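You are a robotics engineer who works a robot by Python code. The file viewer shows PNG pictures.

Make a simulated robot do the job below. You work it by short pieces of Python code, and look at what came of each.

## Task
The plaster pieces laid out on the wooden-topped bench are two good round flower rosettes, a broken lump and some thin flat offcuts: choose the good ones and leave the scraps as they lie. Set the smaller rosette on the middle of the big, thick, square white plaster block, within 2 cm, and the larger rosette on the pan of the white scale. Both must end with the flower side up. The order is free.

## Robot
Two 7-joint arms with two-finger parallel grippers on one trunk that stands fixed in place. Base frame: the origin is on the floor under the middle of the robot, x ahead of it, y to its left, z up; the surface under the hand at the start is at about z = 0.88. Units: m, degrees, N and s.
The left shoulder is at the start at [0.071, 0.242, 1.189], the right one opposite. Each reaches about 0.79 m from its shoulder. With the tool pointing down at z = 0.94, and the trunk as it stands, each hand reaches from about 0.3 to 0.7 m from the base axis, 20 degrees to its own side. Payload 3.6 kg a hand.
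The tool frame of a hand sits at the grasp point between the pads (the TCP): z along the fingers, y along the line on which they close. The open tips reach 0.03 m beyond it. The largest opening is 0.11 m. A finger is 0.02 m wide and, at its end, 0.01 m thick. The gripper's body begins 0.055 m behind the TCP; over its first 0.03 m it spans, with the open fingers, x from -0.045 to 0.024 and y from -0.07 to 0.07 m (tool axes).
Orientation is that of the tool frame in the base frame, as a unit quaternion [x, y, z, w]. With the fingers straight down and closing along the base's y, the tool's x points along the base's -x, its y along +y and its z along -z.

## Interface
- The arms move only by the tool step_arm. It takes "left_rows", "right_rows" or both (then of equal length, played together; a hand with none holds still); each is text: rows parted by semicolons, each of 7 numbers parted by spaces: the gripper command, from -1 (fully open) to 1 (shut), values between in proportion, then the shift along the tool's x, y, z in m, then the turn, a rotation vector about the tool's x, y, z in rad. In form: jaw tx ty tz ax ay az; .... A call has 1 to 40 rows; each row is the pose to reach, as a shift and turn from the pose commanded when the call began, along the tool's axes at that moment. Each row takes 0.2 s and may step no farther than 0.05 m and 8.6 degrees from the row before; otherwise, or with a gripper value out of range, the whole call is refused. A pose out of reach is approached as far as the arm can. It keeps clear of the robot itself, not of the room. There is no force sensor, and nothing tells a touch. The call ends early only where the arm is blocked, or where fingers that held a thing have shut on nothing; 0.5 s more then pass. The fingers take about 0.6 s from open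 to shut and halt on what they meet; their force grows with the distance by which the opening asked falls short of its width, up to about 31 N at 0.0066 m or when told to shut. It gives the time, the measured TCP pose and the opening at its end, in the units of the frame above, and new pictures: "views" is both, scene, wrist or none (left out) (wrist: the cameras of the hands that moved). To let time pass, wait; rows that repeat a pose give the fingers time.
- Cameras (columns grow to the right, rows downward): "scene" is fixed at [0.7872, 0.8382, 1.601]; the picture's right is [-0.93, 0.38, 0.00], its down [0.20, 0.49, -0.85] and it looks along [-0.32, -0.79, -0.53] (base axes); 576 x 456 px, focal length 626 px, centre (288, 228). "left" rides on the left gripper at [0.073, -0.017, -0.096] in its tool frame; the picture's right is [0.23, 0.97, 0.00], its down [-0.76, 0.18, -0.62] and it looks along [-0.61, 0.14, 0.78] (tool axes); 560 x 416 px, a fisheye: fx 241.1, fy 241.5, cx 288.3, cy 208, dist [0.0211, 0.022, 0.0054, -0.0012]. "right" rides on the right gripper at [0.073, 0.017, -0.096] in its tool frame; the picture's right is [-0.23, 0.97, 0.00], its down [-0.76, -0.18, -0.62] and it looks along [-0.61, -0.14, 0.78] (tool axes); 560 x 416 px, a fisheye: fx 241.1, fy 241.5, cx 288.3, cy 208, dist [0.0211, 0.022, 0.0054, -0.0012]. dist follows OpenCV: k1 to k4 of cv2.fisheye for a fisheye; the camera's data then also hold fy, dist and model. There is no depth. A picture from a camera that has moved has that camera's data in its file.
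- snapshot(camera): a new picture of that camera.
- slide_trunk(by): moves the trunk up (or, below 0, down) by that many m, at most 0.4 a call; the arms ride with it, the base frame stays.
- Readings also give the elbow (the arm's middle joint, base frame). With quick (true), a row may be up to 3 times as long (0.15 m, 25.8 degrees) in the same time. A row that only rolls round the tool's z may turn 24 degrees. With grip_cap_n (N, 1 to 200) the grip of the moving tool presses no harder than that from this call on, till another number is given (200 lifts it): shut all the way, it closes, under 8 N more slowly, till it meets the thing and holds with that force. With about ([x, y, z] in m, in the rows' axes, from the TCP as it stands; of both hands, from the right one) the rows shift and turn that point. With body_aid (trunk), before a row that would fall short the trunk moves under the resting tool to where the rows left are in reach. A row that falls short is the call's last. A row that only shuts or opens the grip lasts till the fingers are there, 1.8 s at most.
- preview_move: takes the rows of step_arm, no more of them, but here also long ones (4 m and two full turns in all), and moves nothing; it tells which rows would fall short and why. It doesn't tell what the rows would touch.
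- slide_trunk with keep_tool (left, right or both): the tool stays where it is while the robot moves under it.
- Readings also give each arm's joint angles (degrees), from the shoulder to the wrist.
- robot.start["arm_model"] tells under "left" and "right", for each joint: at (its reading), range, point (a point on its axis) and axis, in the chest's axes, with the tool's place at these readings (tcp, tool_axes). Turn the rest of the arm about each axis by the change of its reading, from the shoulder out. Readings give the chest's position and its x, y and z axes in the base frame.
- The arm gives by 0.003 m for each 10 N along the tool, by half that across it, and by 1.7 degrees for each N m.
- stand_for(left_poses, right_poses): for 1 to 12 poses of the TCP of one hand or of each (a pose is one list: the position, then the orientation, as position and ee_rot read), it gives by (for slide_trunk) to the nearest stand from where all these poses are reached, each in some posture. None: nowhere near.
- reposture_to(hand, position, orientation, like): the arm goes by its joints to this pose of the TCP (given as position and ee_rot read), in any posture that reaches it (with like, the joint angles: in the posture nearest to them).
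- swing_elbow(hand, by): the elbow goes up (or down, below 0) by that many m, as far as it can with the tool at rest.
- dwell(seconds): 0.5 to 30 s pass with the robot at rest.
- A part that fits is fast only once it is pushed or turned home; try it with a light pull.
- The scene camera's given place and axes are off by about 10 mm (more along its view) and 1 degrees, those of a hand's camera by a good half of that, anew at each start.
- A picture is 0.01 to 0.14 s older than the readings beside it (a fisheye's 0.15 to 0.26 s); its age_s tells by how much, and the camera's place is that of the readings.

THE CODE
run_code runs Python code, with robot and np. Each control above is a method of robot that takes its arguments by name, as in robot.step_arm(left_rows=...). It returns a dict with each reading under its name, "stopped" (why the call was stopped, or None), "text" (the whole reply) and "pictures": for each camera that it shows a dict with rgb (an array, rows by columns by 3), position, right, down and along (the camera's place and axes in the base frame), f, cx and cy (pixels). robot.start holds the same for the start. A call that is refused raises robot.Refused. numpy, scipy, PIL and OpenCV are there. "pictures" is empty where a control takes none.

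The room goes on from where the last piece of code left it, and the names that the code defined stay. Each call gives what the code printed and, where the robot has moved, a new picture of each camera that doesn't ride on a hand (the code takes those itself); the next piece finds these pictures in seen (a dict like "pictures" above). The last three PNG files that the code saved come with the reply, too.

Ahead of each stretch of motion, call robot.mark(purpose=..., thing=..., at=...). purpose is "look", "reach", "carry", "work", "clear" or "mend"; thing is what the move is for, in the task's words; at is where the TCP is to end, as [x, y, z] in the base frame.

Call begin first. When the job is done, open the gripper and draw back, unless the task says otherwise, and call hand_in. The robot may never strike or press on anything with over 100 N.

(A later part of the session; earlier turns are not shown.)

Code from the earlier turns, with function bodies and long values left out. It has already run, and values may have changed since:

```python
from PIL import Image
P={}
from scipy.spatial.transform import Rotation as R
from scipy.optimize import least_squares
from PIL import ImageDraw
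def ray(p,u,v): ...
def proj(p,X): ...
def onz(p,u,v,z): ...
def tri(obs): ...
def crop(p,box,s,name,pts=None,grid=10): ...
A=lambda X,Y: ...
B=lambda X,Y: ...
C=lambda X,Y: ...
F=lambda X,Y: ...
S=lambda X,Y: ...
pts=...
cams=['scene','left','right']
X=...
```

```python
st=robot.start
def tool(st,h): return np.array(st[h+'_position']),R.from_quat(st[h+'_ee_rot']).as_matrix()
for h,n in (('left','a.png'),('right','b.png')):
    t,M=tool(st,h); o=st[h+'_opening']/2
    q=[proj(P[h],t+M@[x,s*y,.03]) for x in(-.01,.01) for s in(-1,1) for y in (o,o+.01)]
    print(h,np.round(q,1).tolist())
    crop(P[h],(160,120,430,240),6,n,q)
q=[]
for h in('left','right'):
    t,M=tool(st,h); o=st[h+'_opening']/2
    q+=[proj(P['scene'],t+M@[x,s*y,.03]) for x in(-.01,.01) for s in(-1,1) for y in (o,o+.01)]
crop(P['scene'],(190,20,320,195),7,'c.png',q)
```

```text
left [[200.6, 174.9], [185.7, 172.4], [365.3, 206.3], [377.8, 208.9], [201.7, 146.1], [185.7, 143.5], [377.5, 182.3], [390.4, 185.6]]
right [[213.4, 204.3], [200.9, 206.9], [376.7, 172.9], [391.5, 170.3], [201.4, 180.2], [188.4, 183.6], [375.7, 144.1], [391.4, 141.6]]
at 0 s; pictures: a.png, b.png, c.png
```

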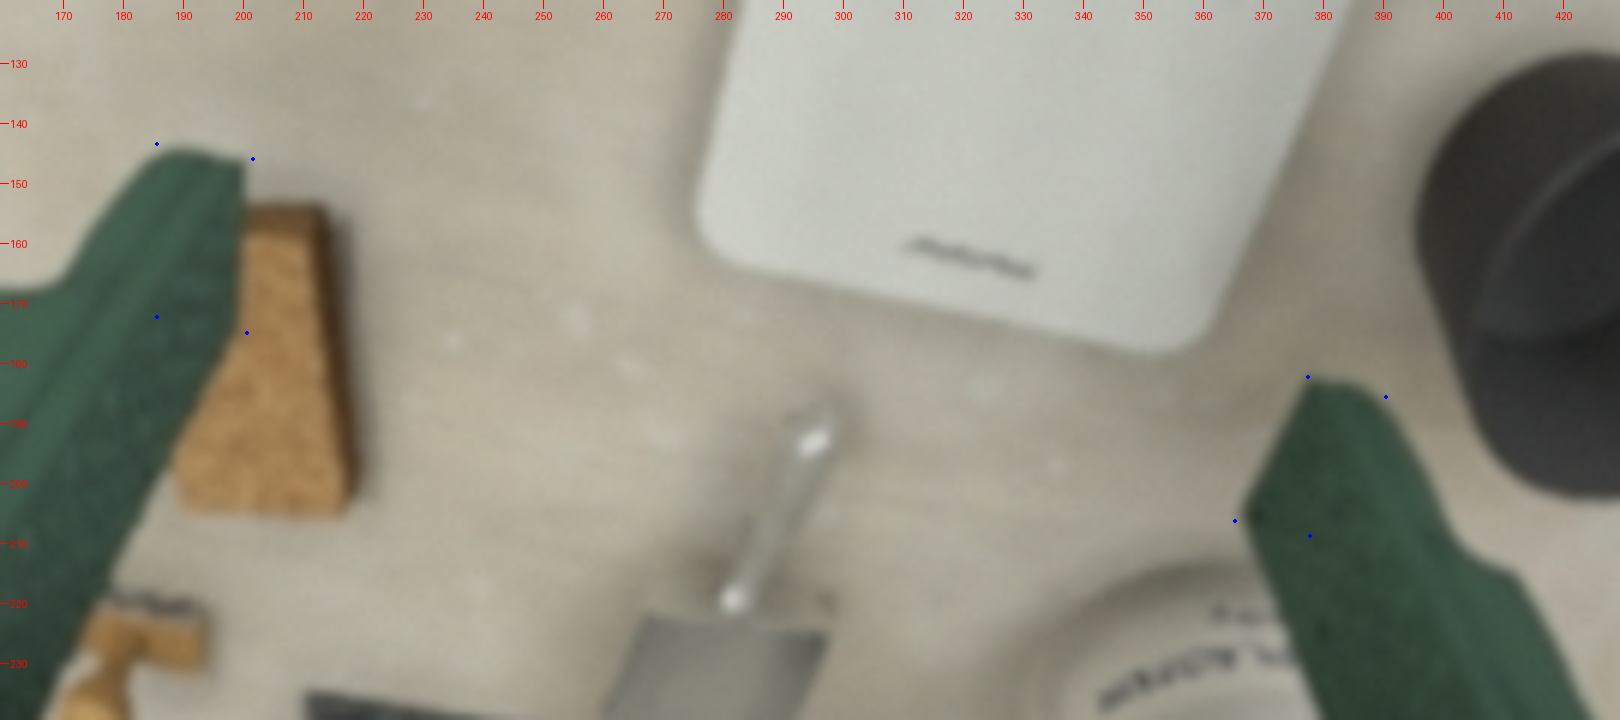

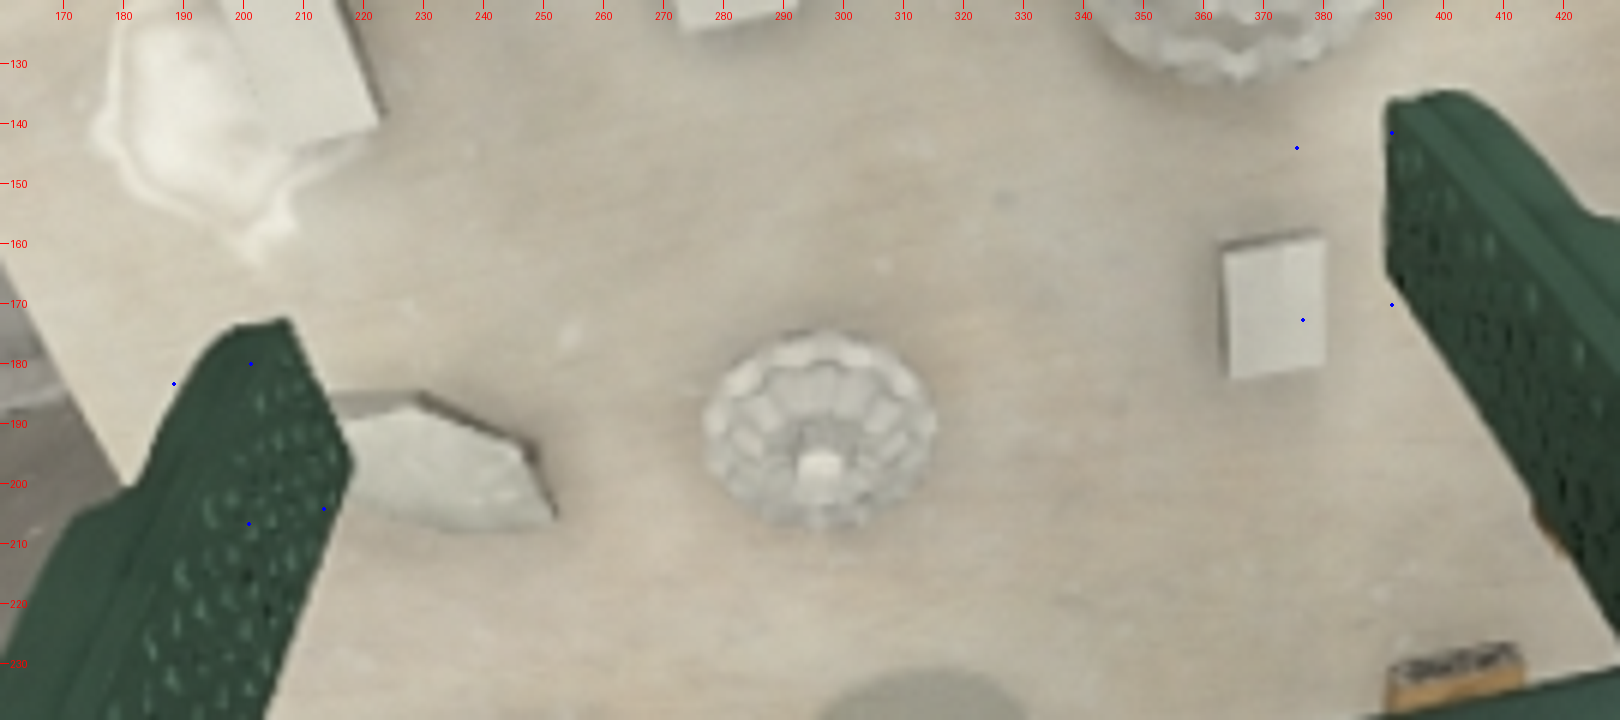

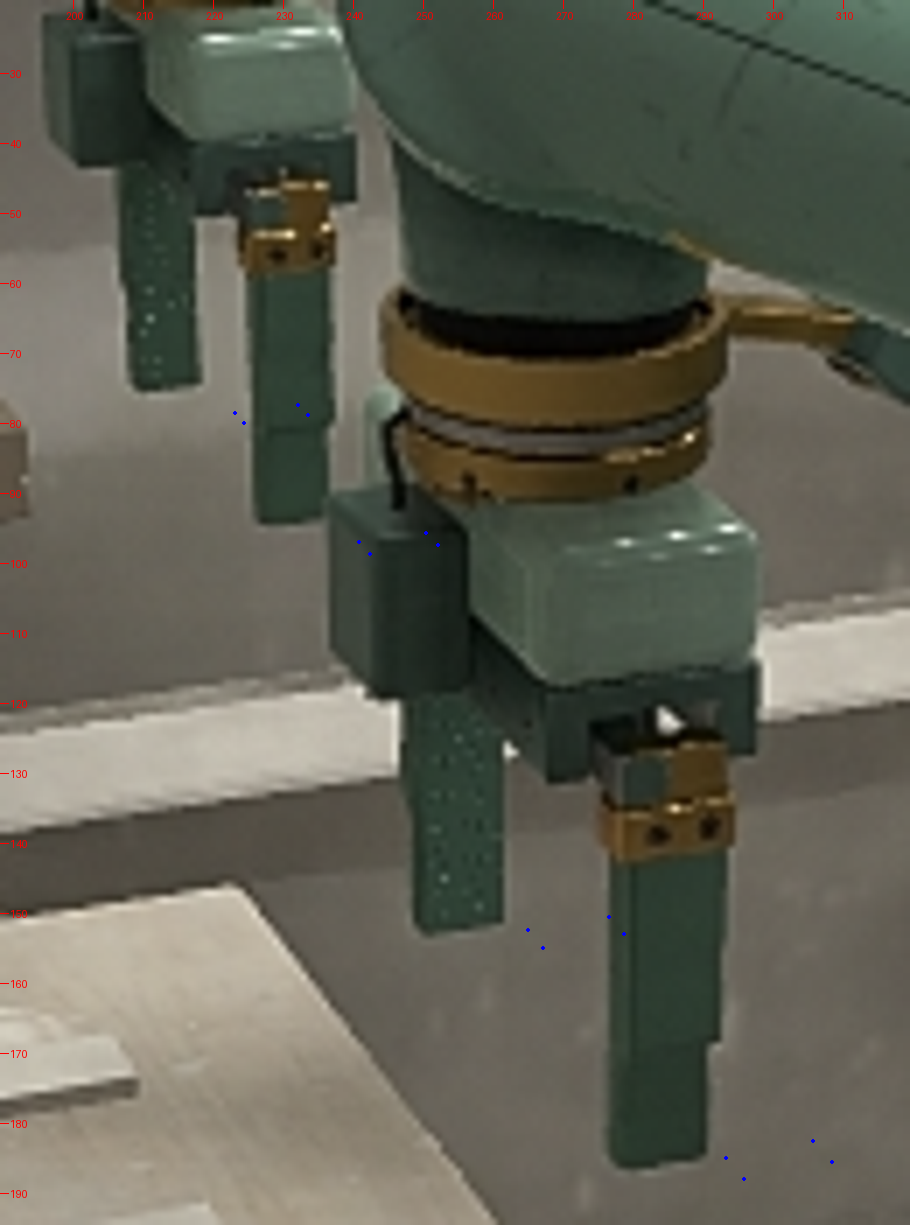

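```python
G=lambda X,Y:(190+X/7-.5,20+Y/7-.5)
H=lambda X,Y:(160+X/6-.5,120+Y/6-.5)
S2=lambda X,Y:(185+X/8-.5,280+Y/8-.5)
L2=lambda X,Y:(265+X/7-.5,30+Y/7-.5)
def corr(p,d):
    q=dict(p); M=np.array([p['right'],p['down'],p['along']]).T
    U,_,Vt=np.linalg.svd(M); M=U@Vt
    q['position']=p['position']+M@d[:3]; M2=M@R.from_rotvec(d[3:]).as_matrix()
    q['right'],q['down'],q['along']=M2.T; return q
def tp(st,h,x,s,out=0):
    t,M=tool(st,h); return t+M@[x,s*(st[h+'_opening']/2+out),.03]
pics={'s0':('scene',P['scene']),'l0':('left',P['left']),'r0':('right',P['right'])}
ctrl=[('s0',tp(st,'left',-.01,1,.01),G(628,1168)),('s0',tp(st,'left',.01,1,.01),G(709,1158)),
('s0',tp(st,'left',-.01,-1),G(427,936)),('s0',tp(st,'left',.01,-1),G(503,924)),
('s0',tp(st,'right',-.01,1,.01),G(265,525)),('s0',tp(st,'right',.01,1,.01),G(329,519)),
('s0',tp(st,'right',-.01,-1),G(137,391)),('s0',tp(st,'right',.01,-1),G(201,384)),
('l0',tp(st,'left',.01,-1),H(246,160)),('l0',tp(st,'left',-.01,-1),H(239,333)),
('l0',tp(st,'left',.01,1),H(1311,377)),('l0',tp(st,'left',-.01,1),H(1240,519)),
('r0',tp(st,'right',.01,-1),H(289,317)),('r0',tp(st,'right',-.01,-1),H(354,463)),
('r0',tp(st,'right',.01,1),H(1385,101)),('r0',tp(st,'right',-.01,1),H(1386,273))]
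obs={k:[(n,q) for n,q in zip(['s0','l0','r0'],o)] for k,o in pts.items()}
obs['btn']=[('s0',S2(980,203)),('l0',L2(383,203)),('r0',F(1279,150))]
obs['d1']=[('s0',S2(1079,262)),('l0',L2(507,185))]
obs['d2']=[('s0',S2(1202,436)),('l0',L2(755,266))]
obs['d3']=[('s0',S2(1099,467)),('l0',L2(722,363))]
obs['d4']=[('s0',S2(978,290)),('l0',L2(478,284))]
obs['spot']=[('s0',S2(852,602)),('l0',L2(698,620))]
obs['logo']=[('s0',S2(290,582)),('l0',L2(398,931))]
obs['corner']=[('s0',G(236,884)),('r0',F(313,224))]
obs['bl_frb']=[('s0',A(951,832)),('r0',C(1087,482))]
obs['C_fl']=[('s0',A(577,165)),('r0',F(556,351))]
obs['C_nl']=[('s0',A(768,132)),('r0',F(527,263))]
groups=[['bl_nr','bl_nl','bl_fl','bl_fr'],['A_fr','A_nr','A_nl','A_fl'],['B_fr','B_nr','B_nl','B_fl'],['btn','d1','d2','d3','d4','spot','logo']]
def BA():
    global D,X
    names=list(obs); X0=np.array([tri([(pics[n][1],*q) for n,q in obs[k]])[0] for k in names])
    def res(v):
        d={c:v[6*i:6*i+6] for i,c in enumerate(cams)}; Xs=dict(zip(names,v[18:].reshape(-1,3)))
        pc={n:corr(p,d[c]) for n,(c,p) in pics.items()}
        r=[d['scene']/[.01,.01,.015,.017,.017,.017],d['left']/([.005]*3+[.01]*3),d['right']/([.005]*3+[.01]*3)]
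        for n,Xc,q in ctrl: r.append((proj(pc[n],Xc)-q)/.8)
        for k in names:
            for n,q in obs[k]: r.append((proj(pc[n],Xs[k])-q)/.5)
        for g in groups:
            z=np.array([Xs[k][2] for k in g]); r.append((z-z.mean())/.0003)
        r.append([(Xs['A_fl'][2]-Xs['B_fl'][2])/.002,(Xs['A_fl'][2]-Xs['C_fl'][2])/.002])
        r.append((Xs['bl_fr'][:2]-Xs['bl_frb'][:2])/.0005)
        return np.concatenate(r)
    s=least_squares(res,np.r_[np.zeros(18),X0.ravel()],x_scale=.01,loss='soft_l1')
    cov=np.linalg.inv(s.jac.T@s.jac); sd=np.sqrt(np.diag(cov))
    D={c:s.x[6*i:6*i+6] for i,c in enumerate(cams)}; X=dict(zip(names,s.x[18:].reshape(-1,3)))
    print('rms',np.sqrt(np.mean(s.fun**2)),'max',np.abs(s.fun).max())
    for c in cams: print(c,(D[c][:3]*1000).round(1),np.degrees(D[c][3:]).round(2))
    for i,k in enumerate(names): print(k,X[k].round(4),(sd[18+3*i:21+3*i]*1000).round(1))
BA()
```

```text
rms 0.46775627591494195 max 1.5928931771531492
scene [ 7.6 -6.8 10.2] [-0.48  1.15 -0.65]
left [-0.8 -1.4  1.5] [-0.49  0.29  0.08]
right [-8.   3.4  6.6] [-0.29  0.58 -0.32]
bl_nr [ 0.3754 -0.1099  0.914 ] [1.3 0.9 1.7]
bl_nl [ 0.3607 -0.0025  0.914 ] [1.3 1.  1.7]
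bl_fl [0.4675 0.0129 0.9141] [1.4 1.  1.7]
bl_fr [ 0.4826 -0.0946  0.9141] [1.3 1.  1.7]
big [ 0.4774 -0.2326  0.9044] [1.3 1.  1.9]
small [ 0.6297 -0.3872  0.9034] [1.7 1.7 2.4]
A_fr [ 0.4808 -0.396   0.8885] [1.5 1.5 2.1]
A_nr [ 0.4218 -0.3957  0.8885] [1.4 1.4 2.1]
A_nl [ 0.4213 -0.3611  0.8885] [1.4 1.3 2.1]
A_fl [ 0.4803 -0.3613  0.8884] [1.5 1.4 2.1]
B_fr [ 0.6345 -0.2459  0.8884] [1.7 1.4 2.1]
B_nr [ 0.5853 -0.2459  0.8884] [1.5 1.2 2. ]
B_nl [ 0.5852 -0.2121  0.8884] [1.5 1.2 2. ]
B_fl [ 0.6346 -0.2115  0.8884] [1.7 1.3 2. ]
btn [0.4047 0.0646 0.899 ] [1.4 1.1 1.8]
d1 [0.3929 0.0895 0.8989] [1.5 1.2 1.8]
d2 [0.3925 0.1487 0.8989] [1.5 1.4 1.8]
d3 [0.4162 0.1492 0.8989] [1.5 1.4 1.8]
d4 [0.4164 0.0897 0.8989] [1.4 1.2 1.8]
spot [0.4778 0.1661 0.8988] [1.6 1.5 1.8]
logo [0.5793 0.1202 0.8988] [1.8 1.4 1.8]
corner [ 0.3336 -0.6403  0.8819] [2.1 4.6 4.4]
bl_frb [ 0.4827 -0.0944  0.879 ] [1.4 1.1 2.2]
C_fl [ 0.4847 -0.4922  0.8874] [1.6 2.1 2.7]
C_nl [ 0.4171 -0.4897  0.8883] [1.5 2.2 3. ]
at 0 s; pictures: none, as the robot has not moved
```

```python
Pc={c:corr(P[c],D[c]) for c in cams}
def circ(c,r,z,n=36): return [np.array([c[0]+r*np.cos(a),c[1]+r*np.sin(a),z]) for a in np.linspace(0,2*np.pi,n,endpoint=False)]
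def fitc(Q):
    Q=np.array(Q)[:,:2]; s=least_squares(lambda v:np.linalg.norm(Q-v[:2],axis=1)-v[2],[*Q.mean(0),.04]); return s.x.round(4),np.abs(s.fun).max().round(4)
for z in(.884,.887):
    print(z,fitc([onz(Pc['right'],*C(*q),z) for q in [(675,340),(497,520),(843,490),(548,400),(790,385),(540,635),(660,686),(800,615)]]))
    print(z,fitc([onz(Pc['left'],*B(*q),z) for q in [(495,243),(661,430),(600,291),(356,410),(620,555),(400,285)]]))
    print(z,fitc([onz(Pc['scene'],*A(*q),z) for q in [(644,560),(996,535),(820,646),(700,620),(940,615)]]))
    print(z,'small',fitc([onz(Pc['right'],*C(*q),z) for q in [(250,930),(133,1025),(367,1020),(165,962),(335,962),(250,1130)]]))
    print(z,fitc([onz(Pc['scene'],*A(*q),z) for q in [(76,405),(338,380),(200,462),(110,446),(290,440)]]))
big=X['big'];sm=X['small']
ov=lambda c:[proj(Pc[c],q) for q in circ(big,.05,.880)+circ(big,.05,.886)+circ(sm,.04,.880)+circ(sm,.04,.886)]
crop(P['scene'],(100,190,250,260),11,'a.png',ov('scene'))
crop(P['scene'],(100,190,250,260),11,'b.png')
crop(P['right'],(265,65,405,220),8,'c.png',ov('right'))
print('scale',[onz(Pc['left'],*L2(*q),.899).round(3) for q in[(170,470),(600,155),(820,700),(380,990)]])
print('jug base',onz(Pc['scene'],*S(145,690),.88),onz(Pc['right'],*F(785,580),.88))
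print('funnel',tri([(Pc['scene'],*S(82,433)),(Pc['left'],*F(78,563))]))
print('cup', [onz(Pc['scene'],*S(935,1195),z).round(3) for z in(.95,.97,.99)],[onz(Pc['left'],*F(1087,425),z).round(3) for z in(.95,.97,.99)])
```

```text
0.884 (array([ 0.4785, -0.2311,  0.0519]), np.float64(0.0007))
0.884 (array([ 0.4796, -0.2337,  0.0533]), np.float64(0.0009))
0.884 (array([ 0.476 , -0.2366,  0.0523]), np.float64(0.0009))
0.884 small (array([ 0.6301, -0.3862,  0.0406]), np.float64(0.001))
0.884 (array([ 0.6294, -0.3885,  0.0401]), np.float64(0.0007))
0.887 (array([ 0.4775, -0.2319,  0.0515]), np.float64(0.0007))
0.887 (array([ 0.4789, -0.2319,  0.0529]), np.float64(0.0009))
0.887 (array([ 0.4773, -0.2321,  0.052 ]), np.float64(0.0009))
0.887 small (array([ 0.628 , -0.3859,  0.0403]), np.float64(0.0009))
0.887 (array([ 0.63  , -0.3834,  0.0399]), np.float64(0.0007))
scale [array([0.476, 0.034, 0.899]), array([0.38 , 0.107, 0.899]), array([0.487, 0.204, 0.899]), array([0.597, 0.12 , 0.899])]
jug base [ 0.80137163 -0.37954855  0.88      ] [ 0.753277   -0.36880984  0.88      ]
funnel (array([ 0.80890344, -0.54501052,  1.00453809]), [array([0.1, 0.4]), array([-0.3,  0.2])])
cup [array([0.506, 0.301, 0.95 ]), array([0.515, 0.317, 0.97 ]), array([0.523, 0.333, 0.99 ])] [array([0.511, 0.31 , 0.95 ]), array([0.504, 0.293, 0.97 ]), array([0.497, 0.275, 0.99 ])]
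at 0 s; pictures: a.png, b.png, c.png
```

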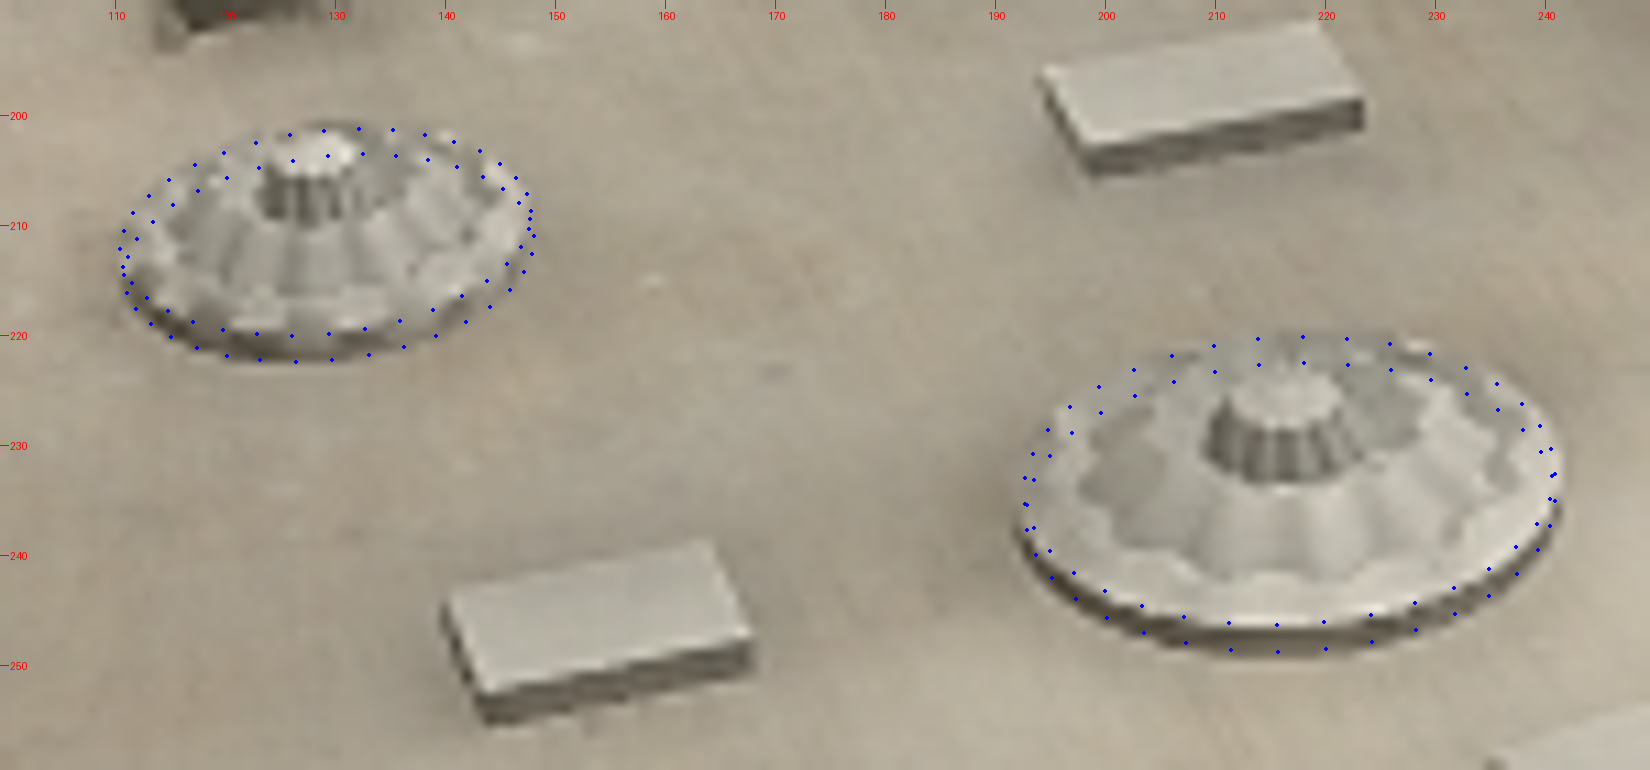

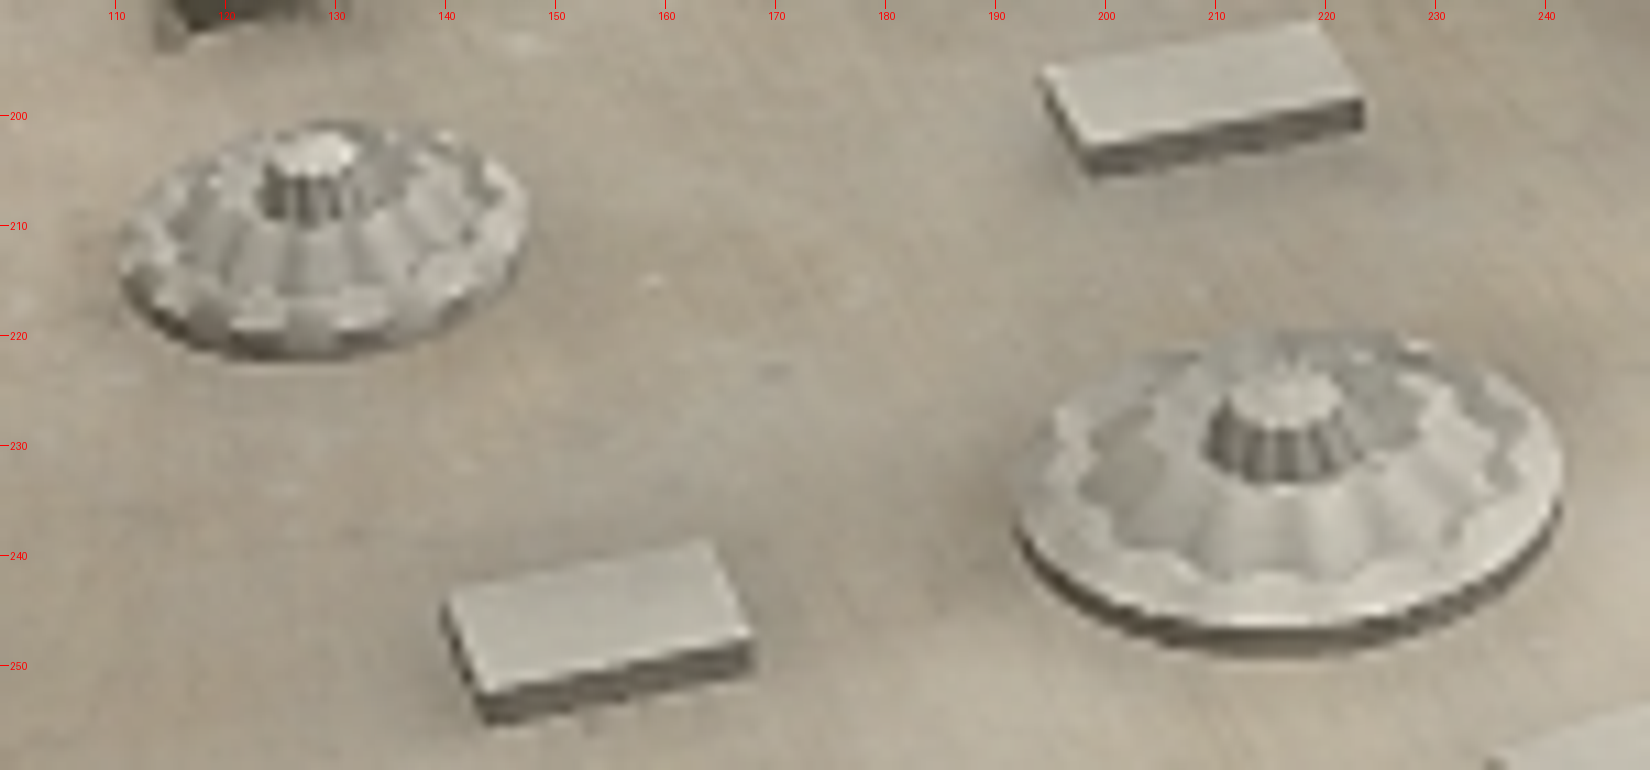

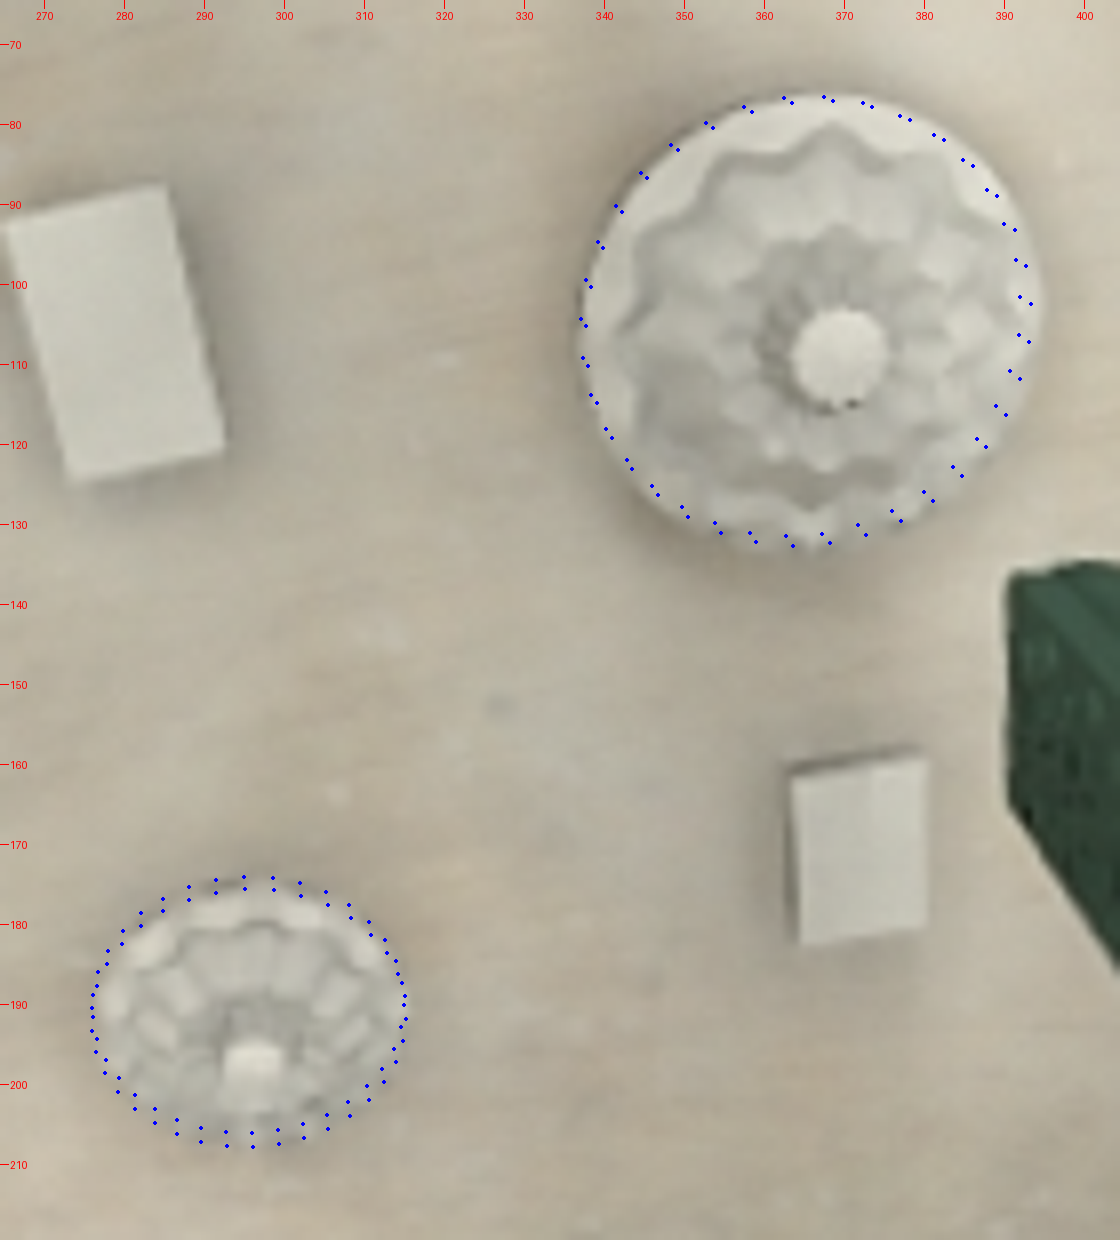

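```python
blk=np.mean([X[k] for k in groups[0]],0); print('block',blk)
def Q(yaw): return (R.from_euler('z',yaw,degrees=True)*R.from_quat([0,1,0,0])).as_quat().round(5).tolist()
def show(r): print(r['text'])
show(robot.stand_for(right_poses=[[.63,-.387,.911]+Q(0),[.63,-.387,.98]+Q(0),[.4215,-.0485,.946]+Q(0),[.4215,-.0485,1.02]+Q(0)]))
show(robot.stand_for(right_poses=[[.478,-.232,.911]+Q(0),[.478,-.232,.99]+Q(0),[.50,.119,.93]+Q(20),[.50,.119,1.02]+Q(20)]))
show(robot.stand_for(left_poses=[[.478,-.232,.911]+Q(-20),[.478,-.232,.99]+Q(-20),[.50,.119,.93]+Q(0),[.50,.119,1.02]+Q(0)]))
def rel(st,h,pos,yaw):
    t,M=tool(st,h); return np.r_[M.T@(np.array(pos)-t),R.from_matrix(M.T@R.from_quat(Q(yaw)).as_matrix()).as_rotvec()]
def prev(st,h,L):
    rows=';'.join('-1 '+' '.join('%.4f'%v for v in rel(st,h,p,y)) for p,y in L)
    show(robot.preview_move(**{h+'_rows':rows}))
prev(st,'right',[([.63,-.387,.98],0),([.63,-.387,.911],0),([.63,-.387,.98],0),([.4215,-.0485,.99],0),([.4215,-.0485,.946],0)])
prev(st,'left',[([.478,-.15,1.03],0),([.478,-.232,.98],0),([.478,-.232,.911],0)])
```

```text
block [ 0.42155693 -0.04852183  0.91404485]
by: -0.2
by: -0.3
by: None
right hand would fall short: row 4, 5 (row 4: the arm would meet the other arm; short by 0.044 m and 0.0 degrees; another posture of the arm reaches the last pose; with body_aid the robot looks for a place from which the rows are in reach)
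left hand would fall short: row 2, 3 (row 2: joint 2 at its end (1 is at the shoulder); short by 0.077 m and 0.0 degrees; no clear posture reaches the last pose from here; it does with the tool turned by [-21.0, -21.0, 0.0] degrees about the base axes; with body_aid the robot looks for a place from which the rows are in reach)
at 0 s; pictures: scene
```

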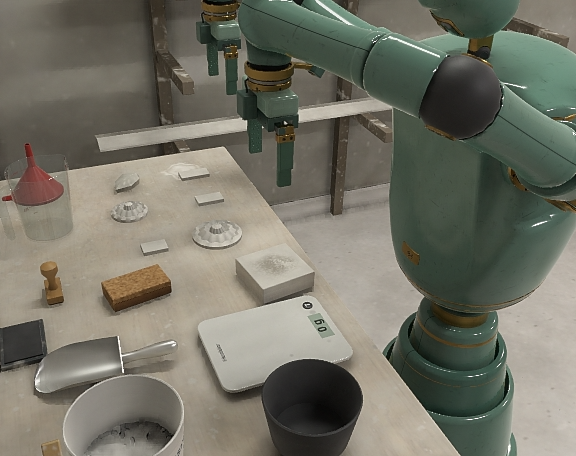

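```python
def prev2(st,LR,LL):
    f=lambda h,L:';'.join('-1 '+' '.join('%.4f'%v for v in rel(st,h,p,y)) for p,y in L)
    show(robot.preview_move(right_rows=f('right',LR),left_rows=f('left',[LL]*len(LR))))
for LL in (([.42,.38,1.194],0),([.42,.33,1.194],0)):
  for yw in (0,20,40):
    print(LL,yw)
    prev2(st,[([.63,-.387,.98],0),([.63,-.387,.911],0),([.63,-.387,.98],0),([.4215,-.0485,.99],yw),([.4215,-.0485,.946],yw),([.4215,-.0485,.99],yw),([.478,-.232,.98],yw),([.478,-.232,.911],yw),([.478,-.232,1.0],yw),([.5,.119,1.0],yw),([.5,.119,.93],yw),([.5,.119,1.05],yw)],LL)
```

```text
([0.42, 0.38, 1.194], 0) 0
left hand would fall short: row 1, 2, 3, 4, 5, 6, 7, 8, 9, 10, 11, 12 (row 1: joint 7 at its end (1 is at the shoulder); short by 0.092 m and 0.0 degrees; another posture of the arm reaches the last pose; with body_aid the robot looks for a place from which the rows are in reach)
([0.42, 0.38, 1.194], 0) 20
left hand would fall short: row 1, 2, 3, 4, 5, 6, 7, 8, 9, 10, 11, 12 (row 1: joint 7 at its end (1 is at the shoulder); short by 0.092 m and 0.0 degrees; another posture of the arm reaches the last pose; with body_aid the robot looks for a place from which the rows are in reach)
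([0.42, 0.38, 1.194], 0) 40
left hand would fall short: row 1, 2, 3, 4, 5, 6, 7, 8, 9, 10, 11, 12 (row 1: joint 7 at its end (1 is at the shoulder); short by 0.092 m and 0.0 degrees; another posture of the arm reaches the last pose; with body_aid the robot looks for a place from which the rows are in reach)
([0.42, 0.33, 1.194], 0) 0
left hand would fall short: row 1, 2, 3, 4, 5, 6, 7, 8, 9, 10, 11, 12 (row 1: joint 7 at its end (1 is at the shoulder); short by 0.038 m and 0.0 degrees; another posture of the arm reaches the last pose; with body_aid the robot looks for a place from which the rows are in reach)
([0.42, 0.33, 1.194], 0) 20
left hand would fall short: row 1, 2, 3, 4, 5, 6, 7, 8, 9, 10, 11, 12 (row 1: joint 7 at its end (1 is at the shoulder); short by 0.038 m and 0.0 degrees; another posture of the arm reaches the last pose; with body_aid the robot looks for a place from which the rows are in reach)
([0.42, 0.33, 1.194], 0) 40
left hand would fall short: row 1, 2, 3, 4, 5, 6, 7, 8, 9, 10, 11, 12 (row 1: joint 7 at its end (1 is at the shoulder); short by 0.038 m and 0.0 degrees; another posture of the arm reaches the last pose; with body_aid the robot looks for a place from which the rows are in reach)
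at 0 s; pictures: scene
```

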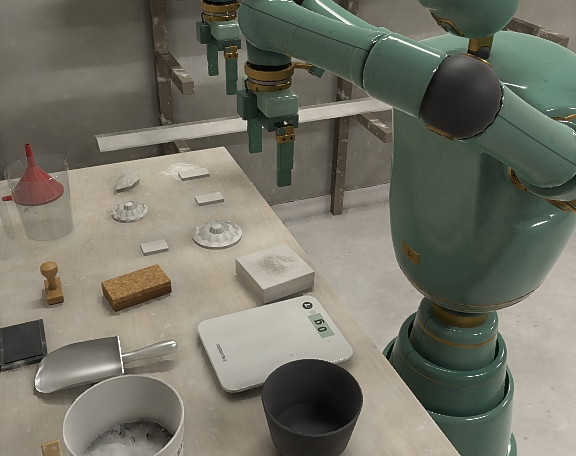

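```python
print('fan',onz(Pc['left'],*F(1165,640),.88),'box',onz(Pc['left'],*F(1305,420),.88))
print('lump',[onz(Pc['right'],*H(*q),.885).round(3) for q in[(558,520),(535,445),(420,392)]])
from scipy.spatial.transform import Slerp
cmd={h:(np.array(st[h+'_position']),0.0) for h in('left','right')}
def path(way,rad=.04,vmax=.04,ramp=3,n=None):
    W=[np.array(w,float) for w in way]; p=[W[0]]
    for i in range(1,len(W)-1):
        a,b,c=W[i-1:i+2]; la,lc=np.linalg.norm(a-b),np.linalg.norm(c-b)
        ra=min(rad,la*(.75 if i==1 else .5)); rc=min(rad,lc*(.75 if i==len(W)-2 else .5))
        s=b+(a-b)/la*ra; e=b+(c-b)/lc*rc
        p+=[(1-t)**2*s+2*t*(1-t)*b+t*t*e for t in np.linspace(0,1,20)]
    p=np.array(p+[W[-1]]); L=np.r_[0,np.cumsum(np.linalg.norm(np.diff(p,axis=0),axis=1))]
    def prof(n):
        i=np.arange(n); return np.minimum(1,np.minimum((i+.7)/ramp,(n-i-.6)/(ramp+1)))
    if n is None:
        n=3
        while prof(n).sum()*vmax<L[-1]: n+=1
    f=np.cumsum(prof(n)); f/=f[-1]
    return np.array([np.interp(f*L[-1],L,p[:,k]) for k in range(3)]).T,f
def rows(h,way,yaw,jaw,jaw0=None,**kw):
    p0,y0=cmd[h]; Pp,f=path([p0]+way,**kw); M=R.from_quat(Q(y0)).as_matrix(); out=[]
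    for p,s in zip(Pp,f):
        j=jaw if jaw0 is None else jaw0+(jaw-jaw0)*s
        out.append(' '.join('%.5f'%v for v in [j,*(M.T@(p-p0)),0,0,-np.radians(yaw-y0)*s]))
    return ';'.join(out)
log=[]
def after(r,**ends):
    print('stopped',r['stopped'],'t',r['clock'])
    for h,(p,y) in ends.items():
        if r['stopped'] is None: cmd[h]=(np.array(p,float),y)
        print(h,r[h+'_position'],r[h+'_ee_rot'],r[h+'_opening'],r[h+'_joint angles'],'err mm',((np.array(r[h+'_position'])-p)*1000).round(1))
    print(r['chest position']); log.append(r)
pre=[.6295,-.3865,.955]
rr=rows('right',[[.6295,-.3865,1.02],pre],0,-1,rad=.06); n=rr.count(';')+1
lp=[.43,.35,1.194]
ll=rows('left',[lp],30,-1,n=n)
print(n); show(robot.preview_move(right_rows=rr,left_rows=ll))
prev2(st,[([.63,-.387,.98],0),([.63,-.387,.911],0),([.63,-.387,.98],0),([.4215,-.0485,.99],20),([.4215,-.0485,.946],20),([.4215,-.0485,.99],20),([.478,-.232,.98],20),([.478,-.232,.911],20),([.478,-.232,1.0],20),([.5,.119,1.0],30),([.5,.119,.93],30),([.5,.119,1.05],30)],(lp,30))
```

```text
fan [0.77636733 0.70543378 0.88      ] box [0.44472877 0.64663366 0.88      ]
lump [array([ 0.645, -0.484,  0.885]), array([ 0.612, -0.482,  0.885]), array([ 0.582, -0.513,  0.885])]
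12
every row is in reach
every row is in reach
at 0 s; pictures: scene
```

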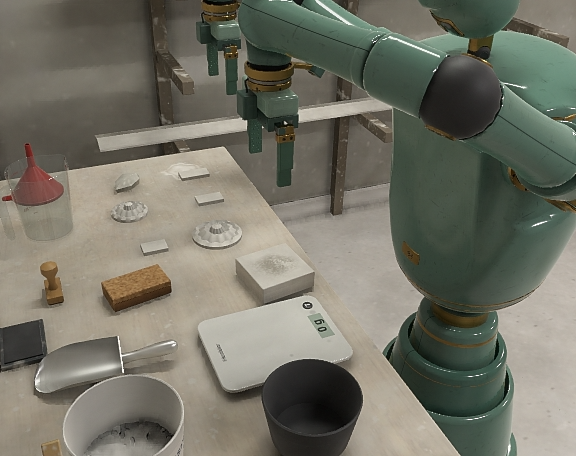

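```python
robot.mark(purpose='reach',thing='smaller rosette',at=[.6295,-.3865,.912])
r=robot.step_arm(right_rows=rr,left_rows=ll)
after(r,right=(pre,0),left=(lp,30))
def snap(c):
    r=robot.snapshot(camera=c); return r['pictures'][c]
r1=r; p_r1=snap('right'); p_s1=snap('scene'); p_l1=snap('left')
pc=corr(p_r1,D['right'])
crop(p_r1,(140,0,480,280),4,'a.png',[proj(pc,q) for q in circ(sm,.04,.880)+circ(sm,.04,.886)+list(X.values())])
pc=corr(p_s1,D['scene'])
crop(p_s1,(80,130,200,240),10,'b.png',[proj(pc,tp(r1,'right',x,s,o)) for x in(-.01,.01) for s,o in((1,.01),(-1,0))])
crop(p_l1,(0,0,560,416),3,'c.png',grid=20)
print(p_r1['position'])
```

```text
stopped None t 3.4
right [0.6281, -0.3871, 0.957] [-0.001, 1.0, 0.0, 0.001] 0.1097 [94.9, 36.5, -92.3, 45.7, 122.9, -102.4, 41.0] err mm [-1.4 -0.6  2. ]
left [0.4301, 0.3496, 1.1936] [-0.258, 0.966, 0.001, 0.001] 0.11 [146.9, 61.6, -116.2, 102.9, -110.9, 128.2, -157.1] err mm [ 0.1 -0.4 -0.4]
[0.0518, -0.0003, 1.191]
[ 0.5546 -0.3698  1.0525]
at 3 s; pictures: scene, a.png, b.png, c.png
```

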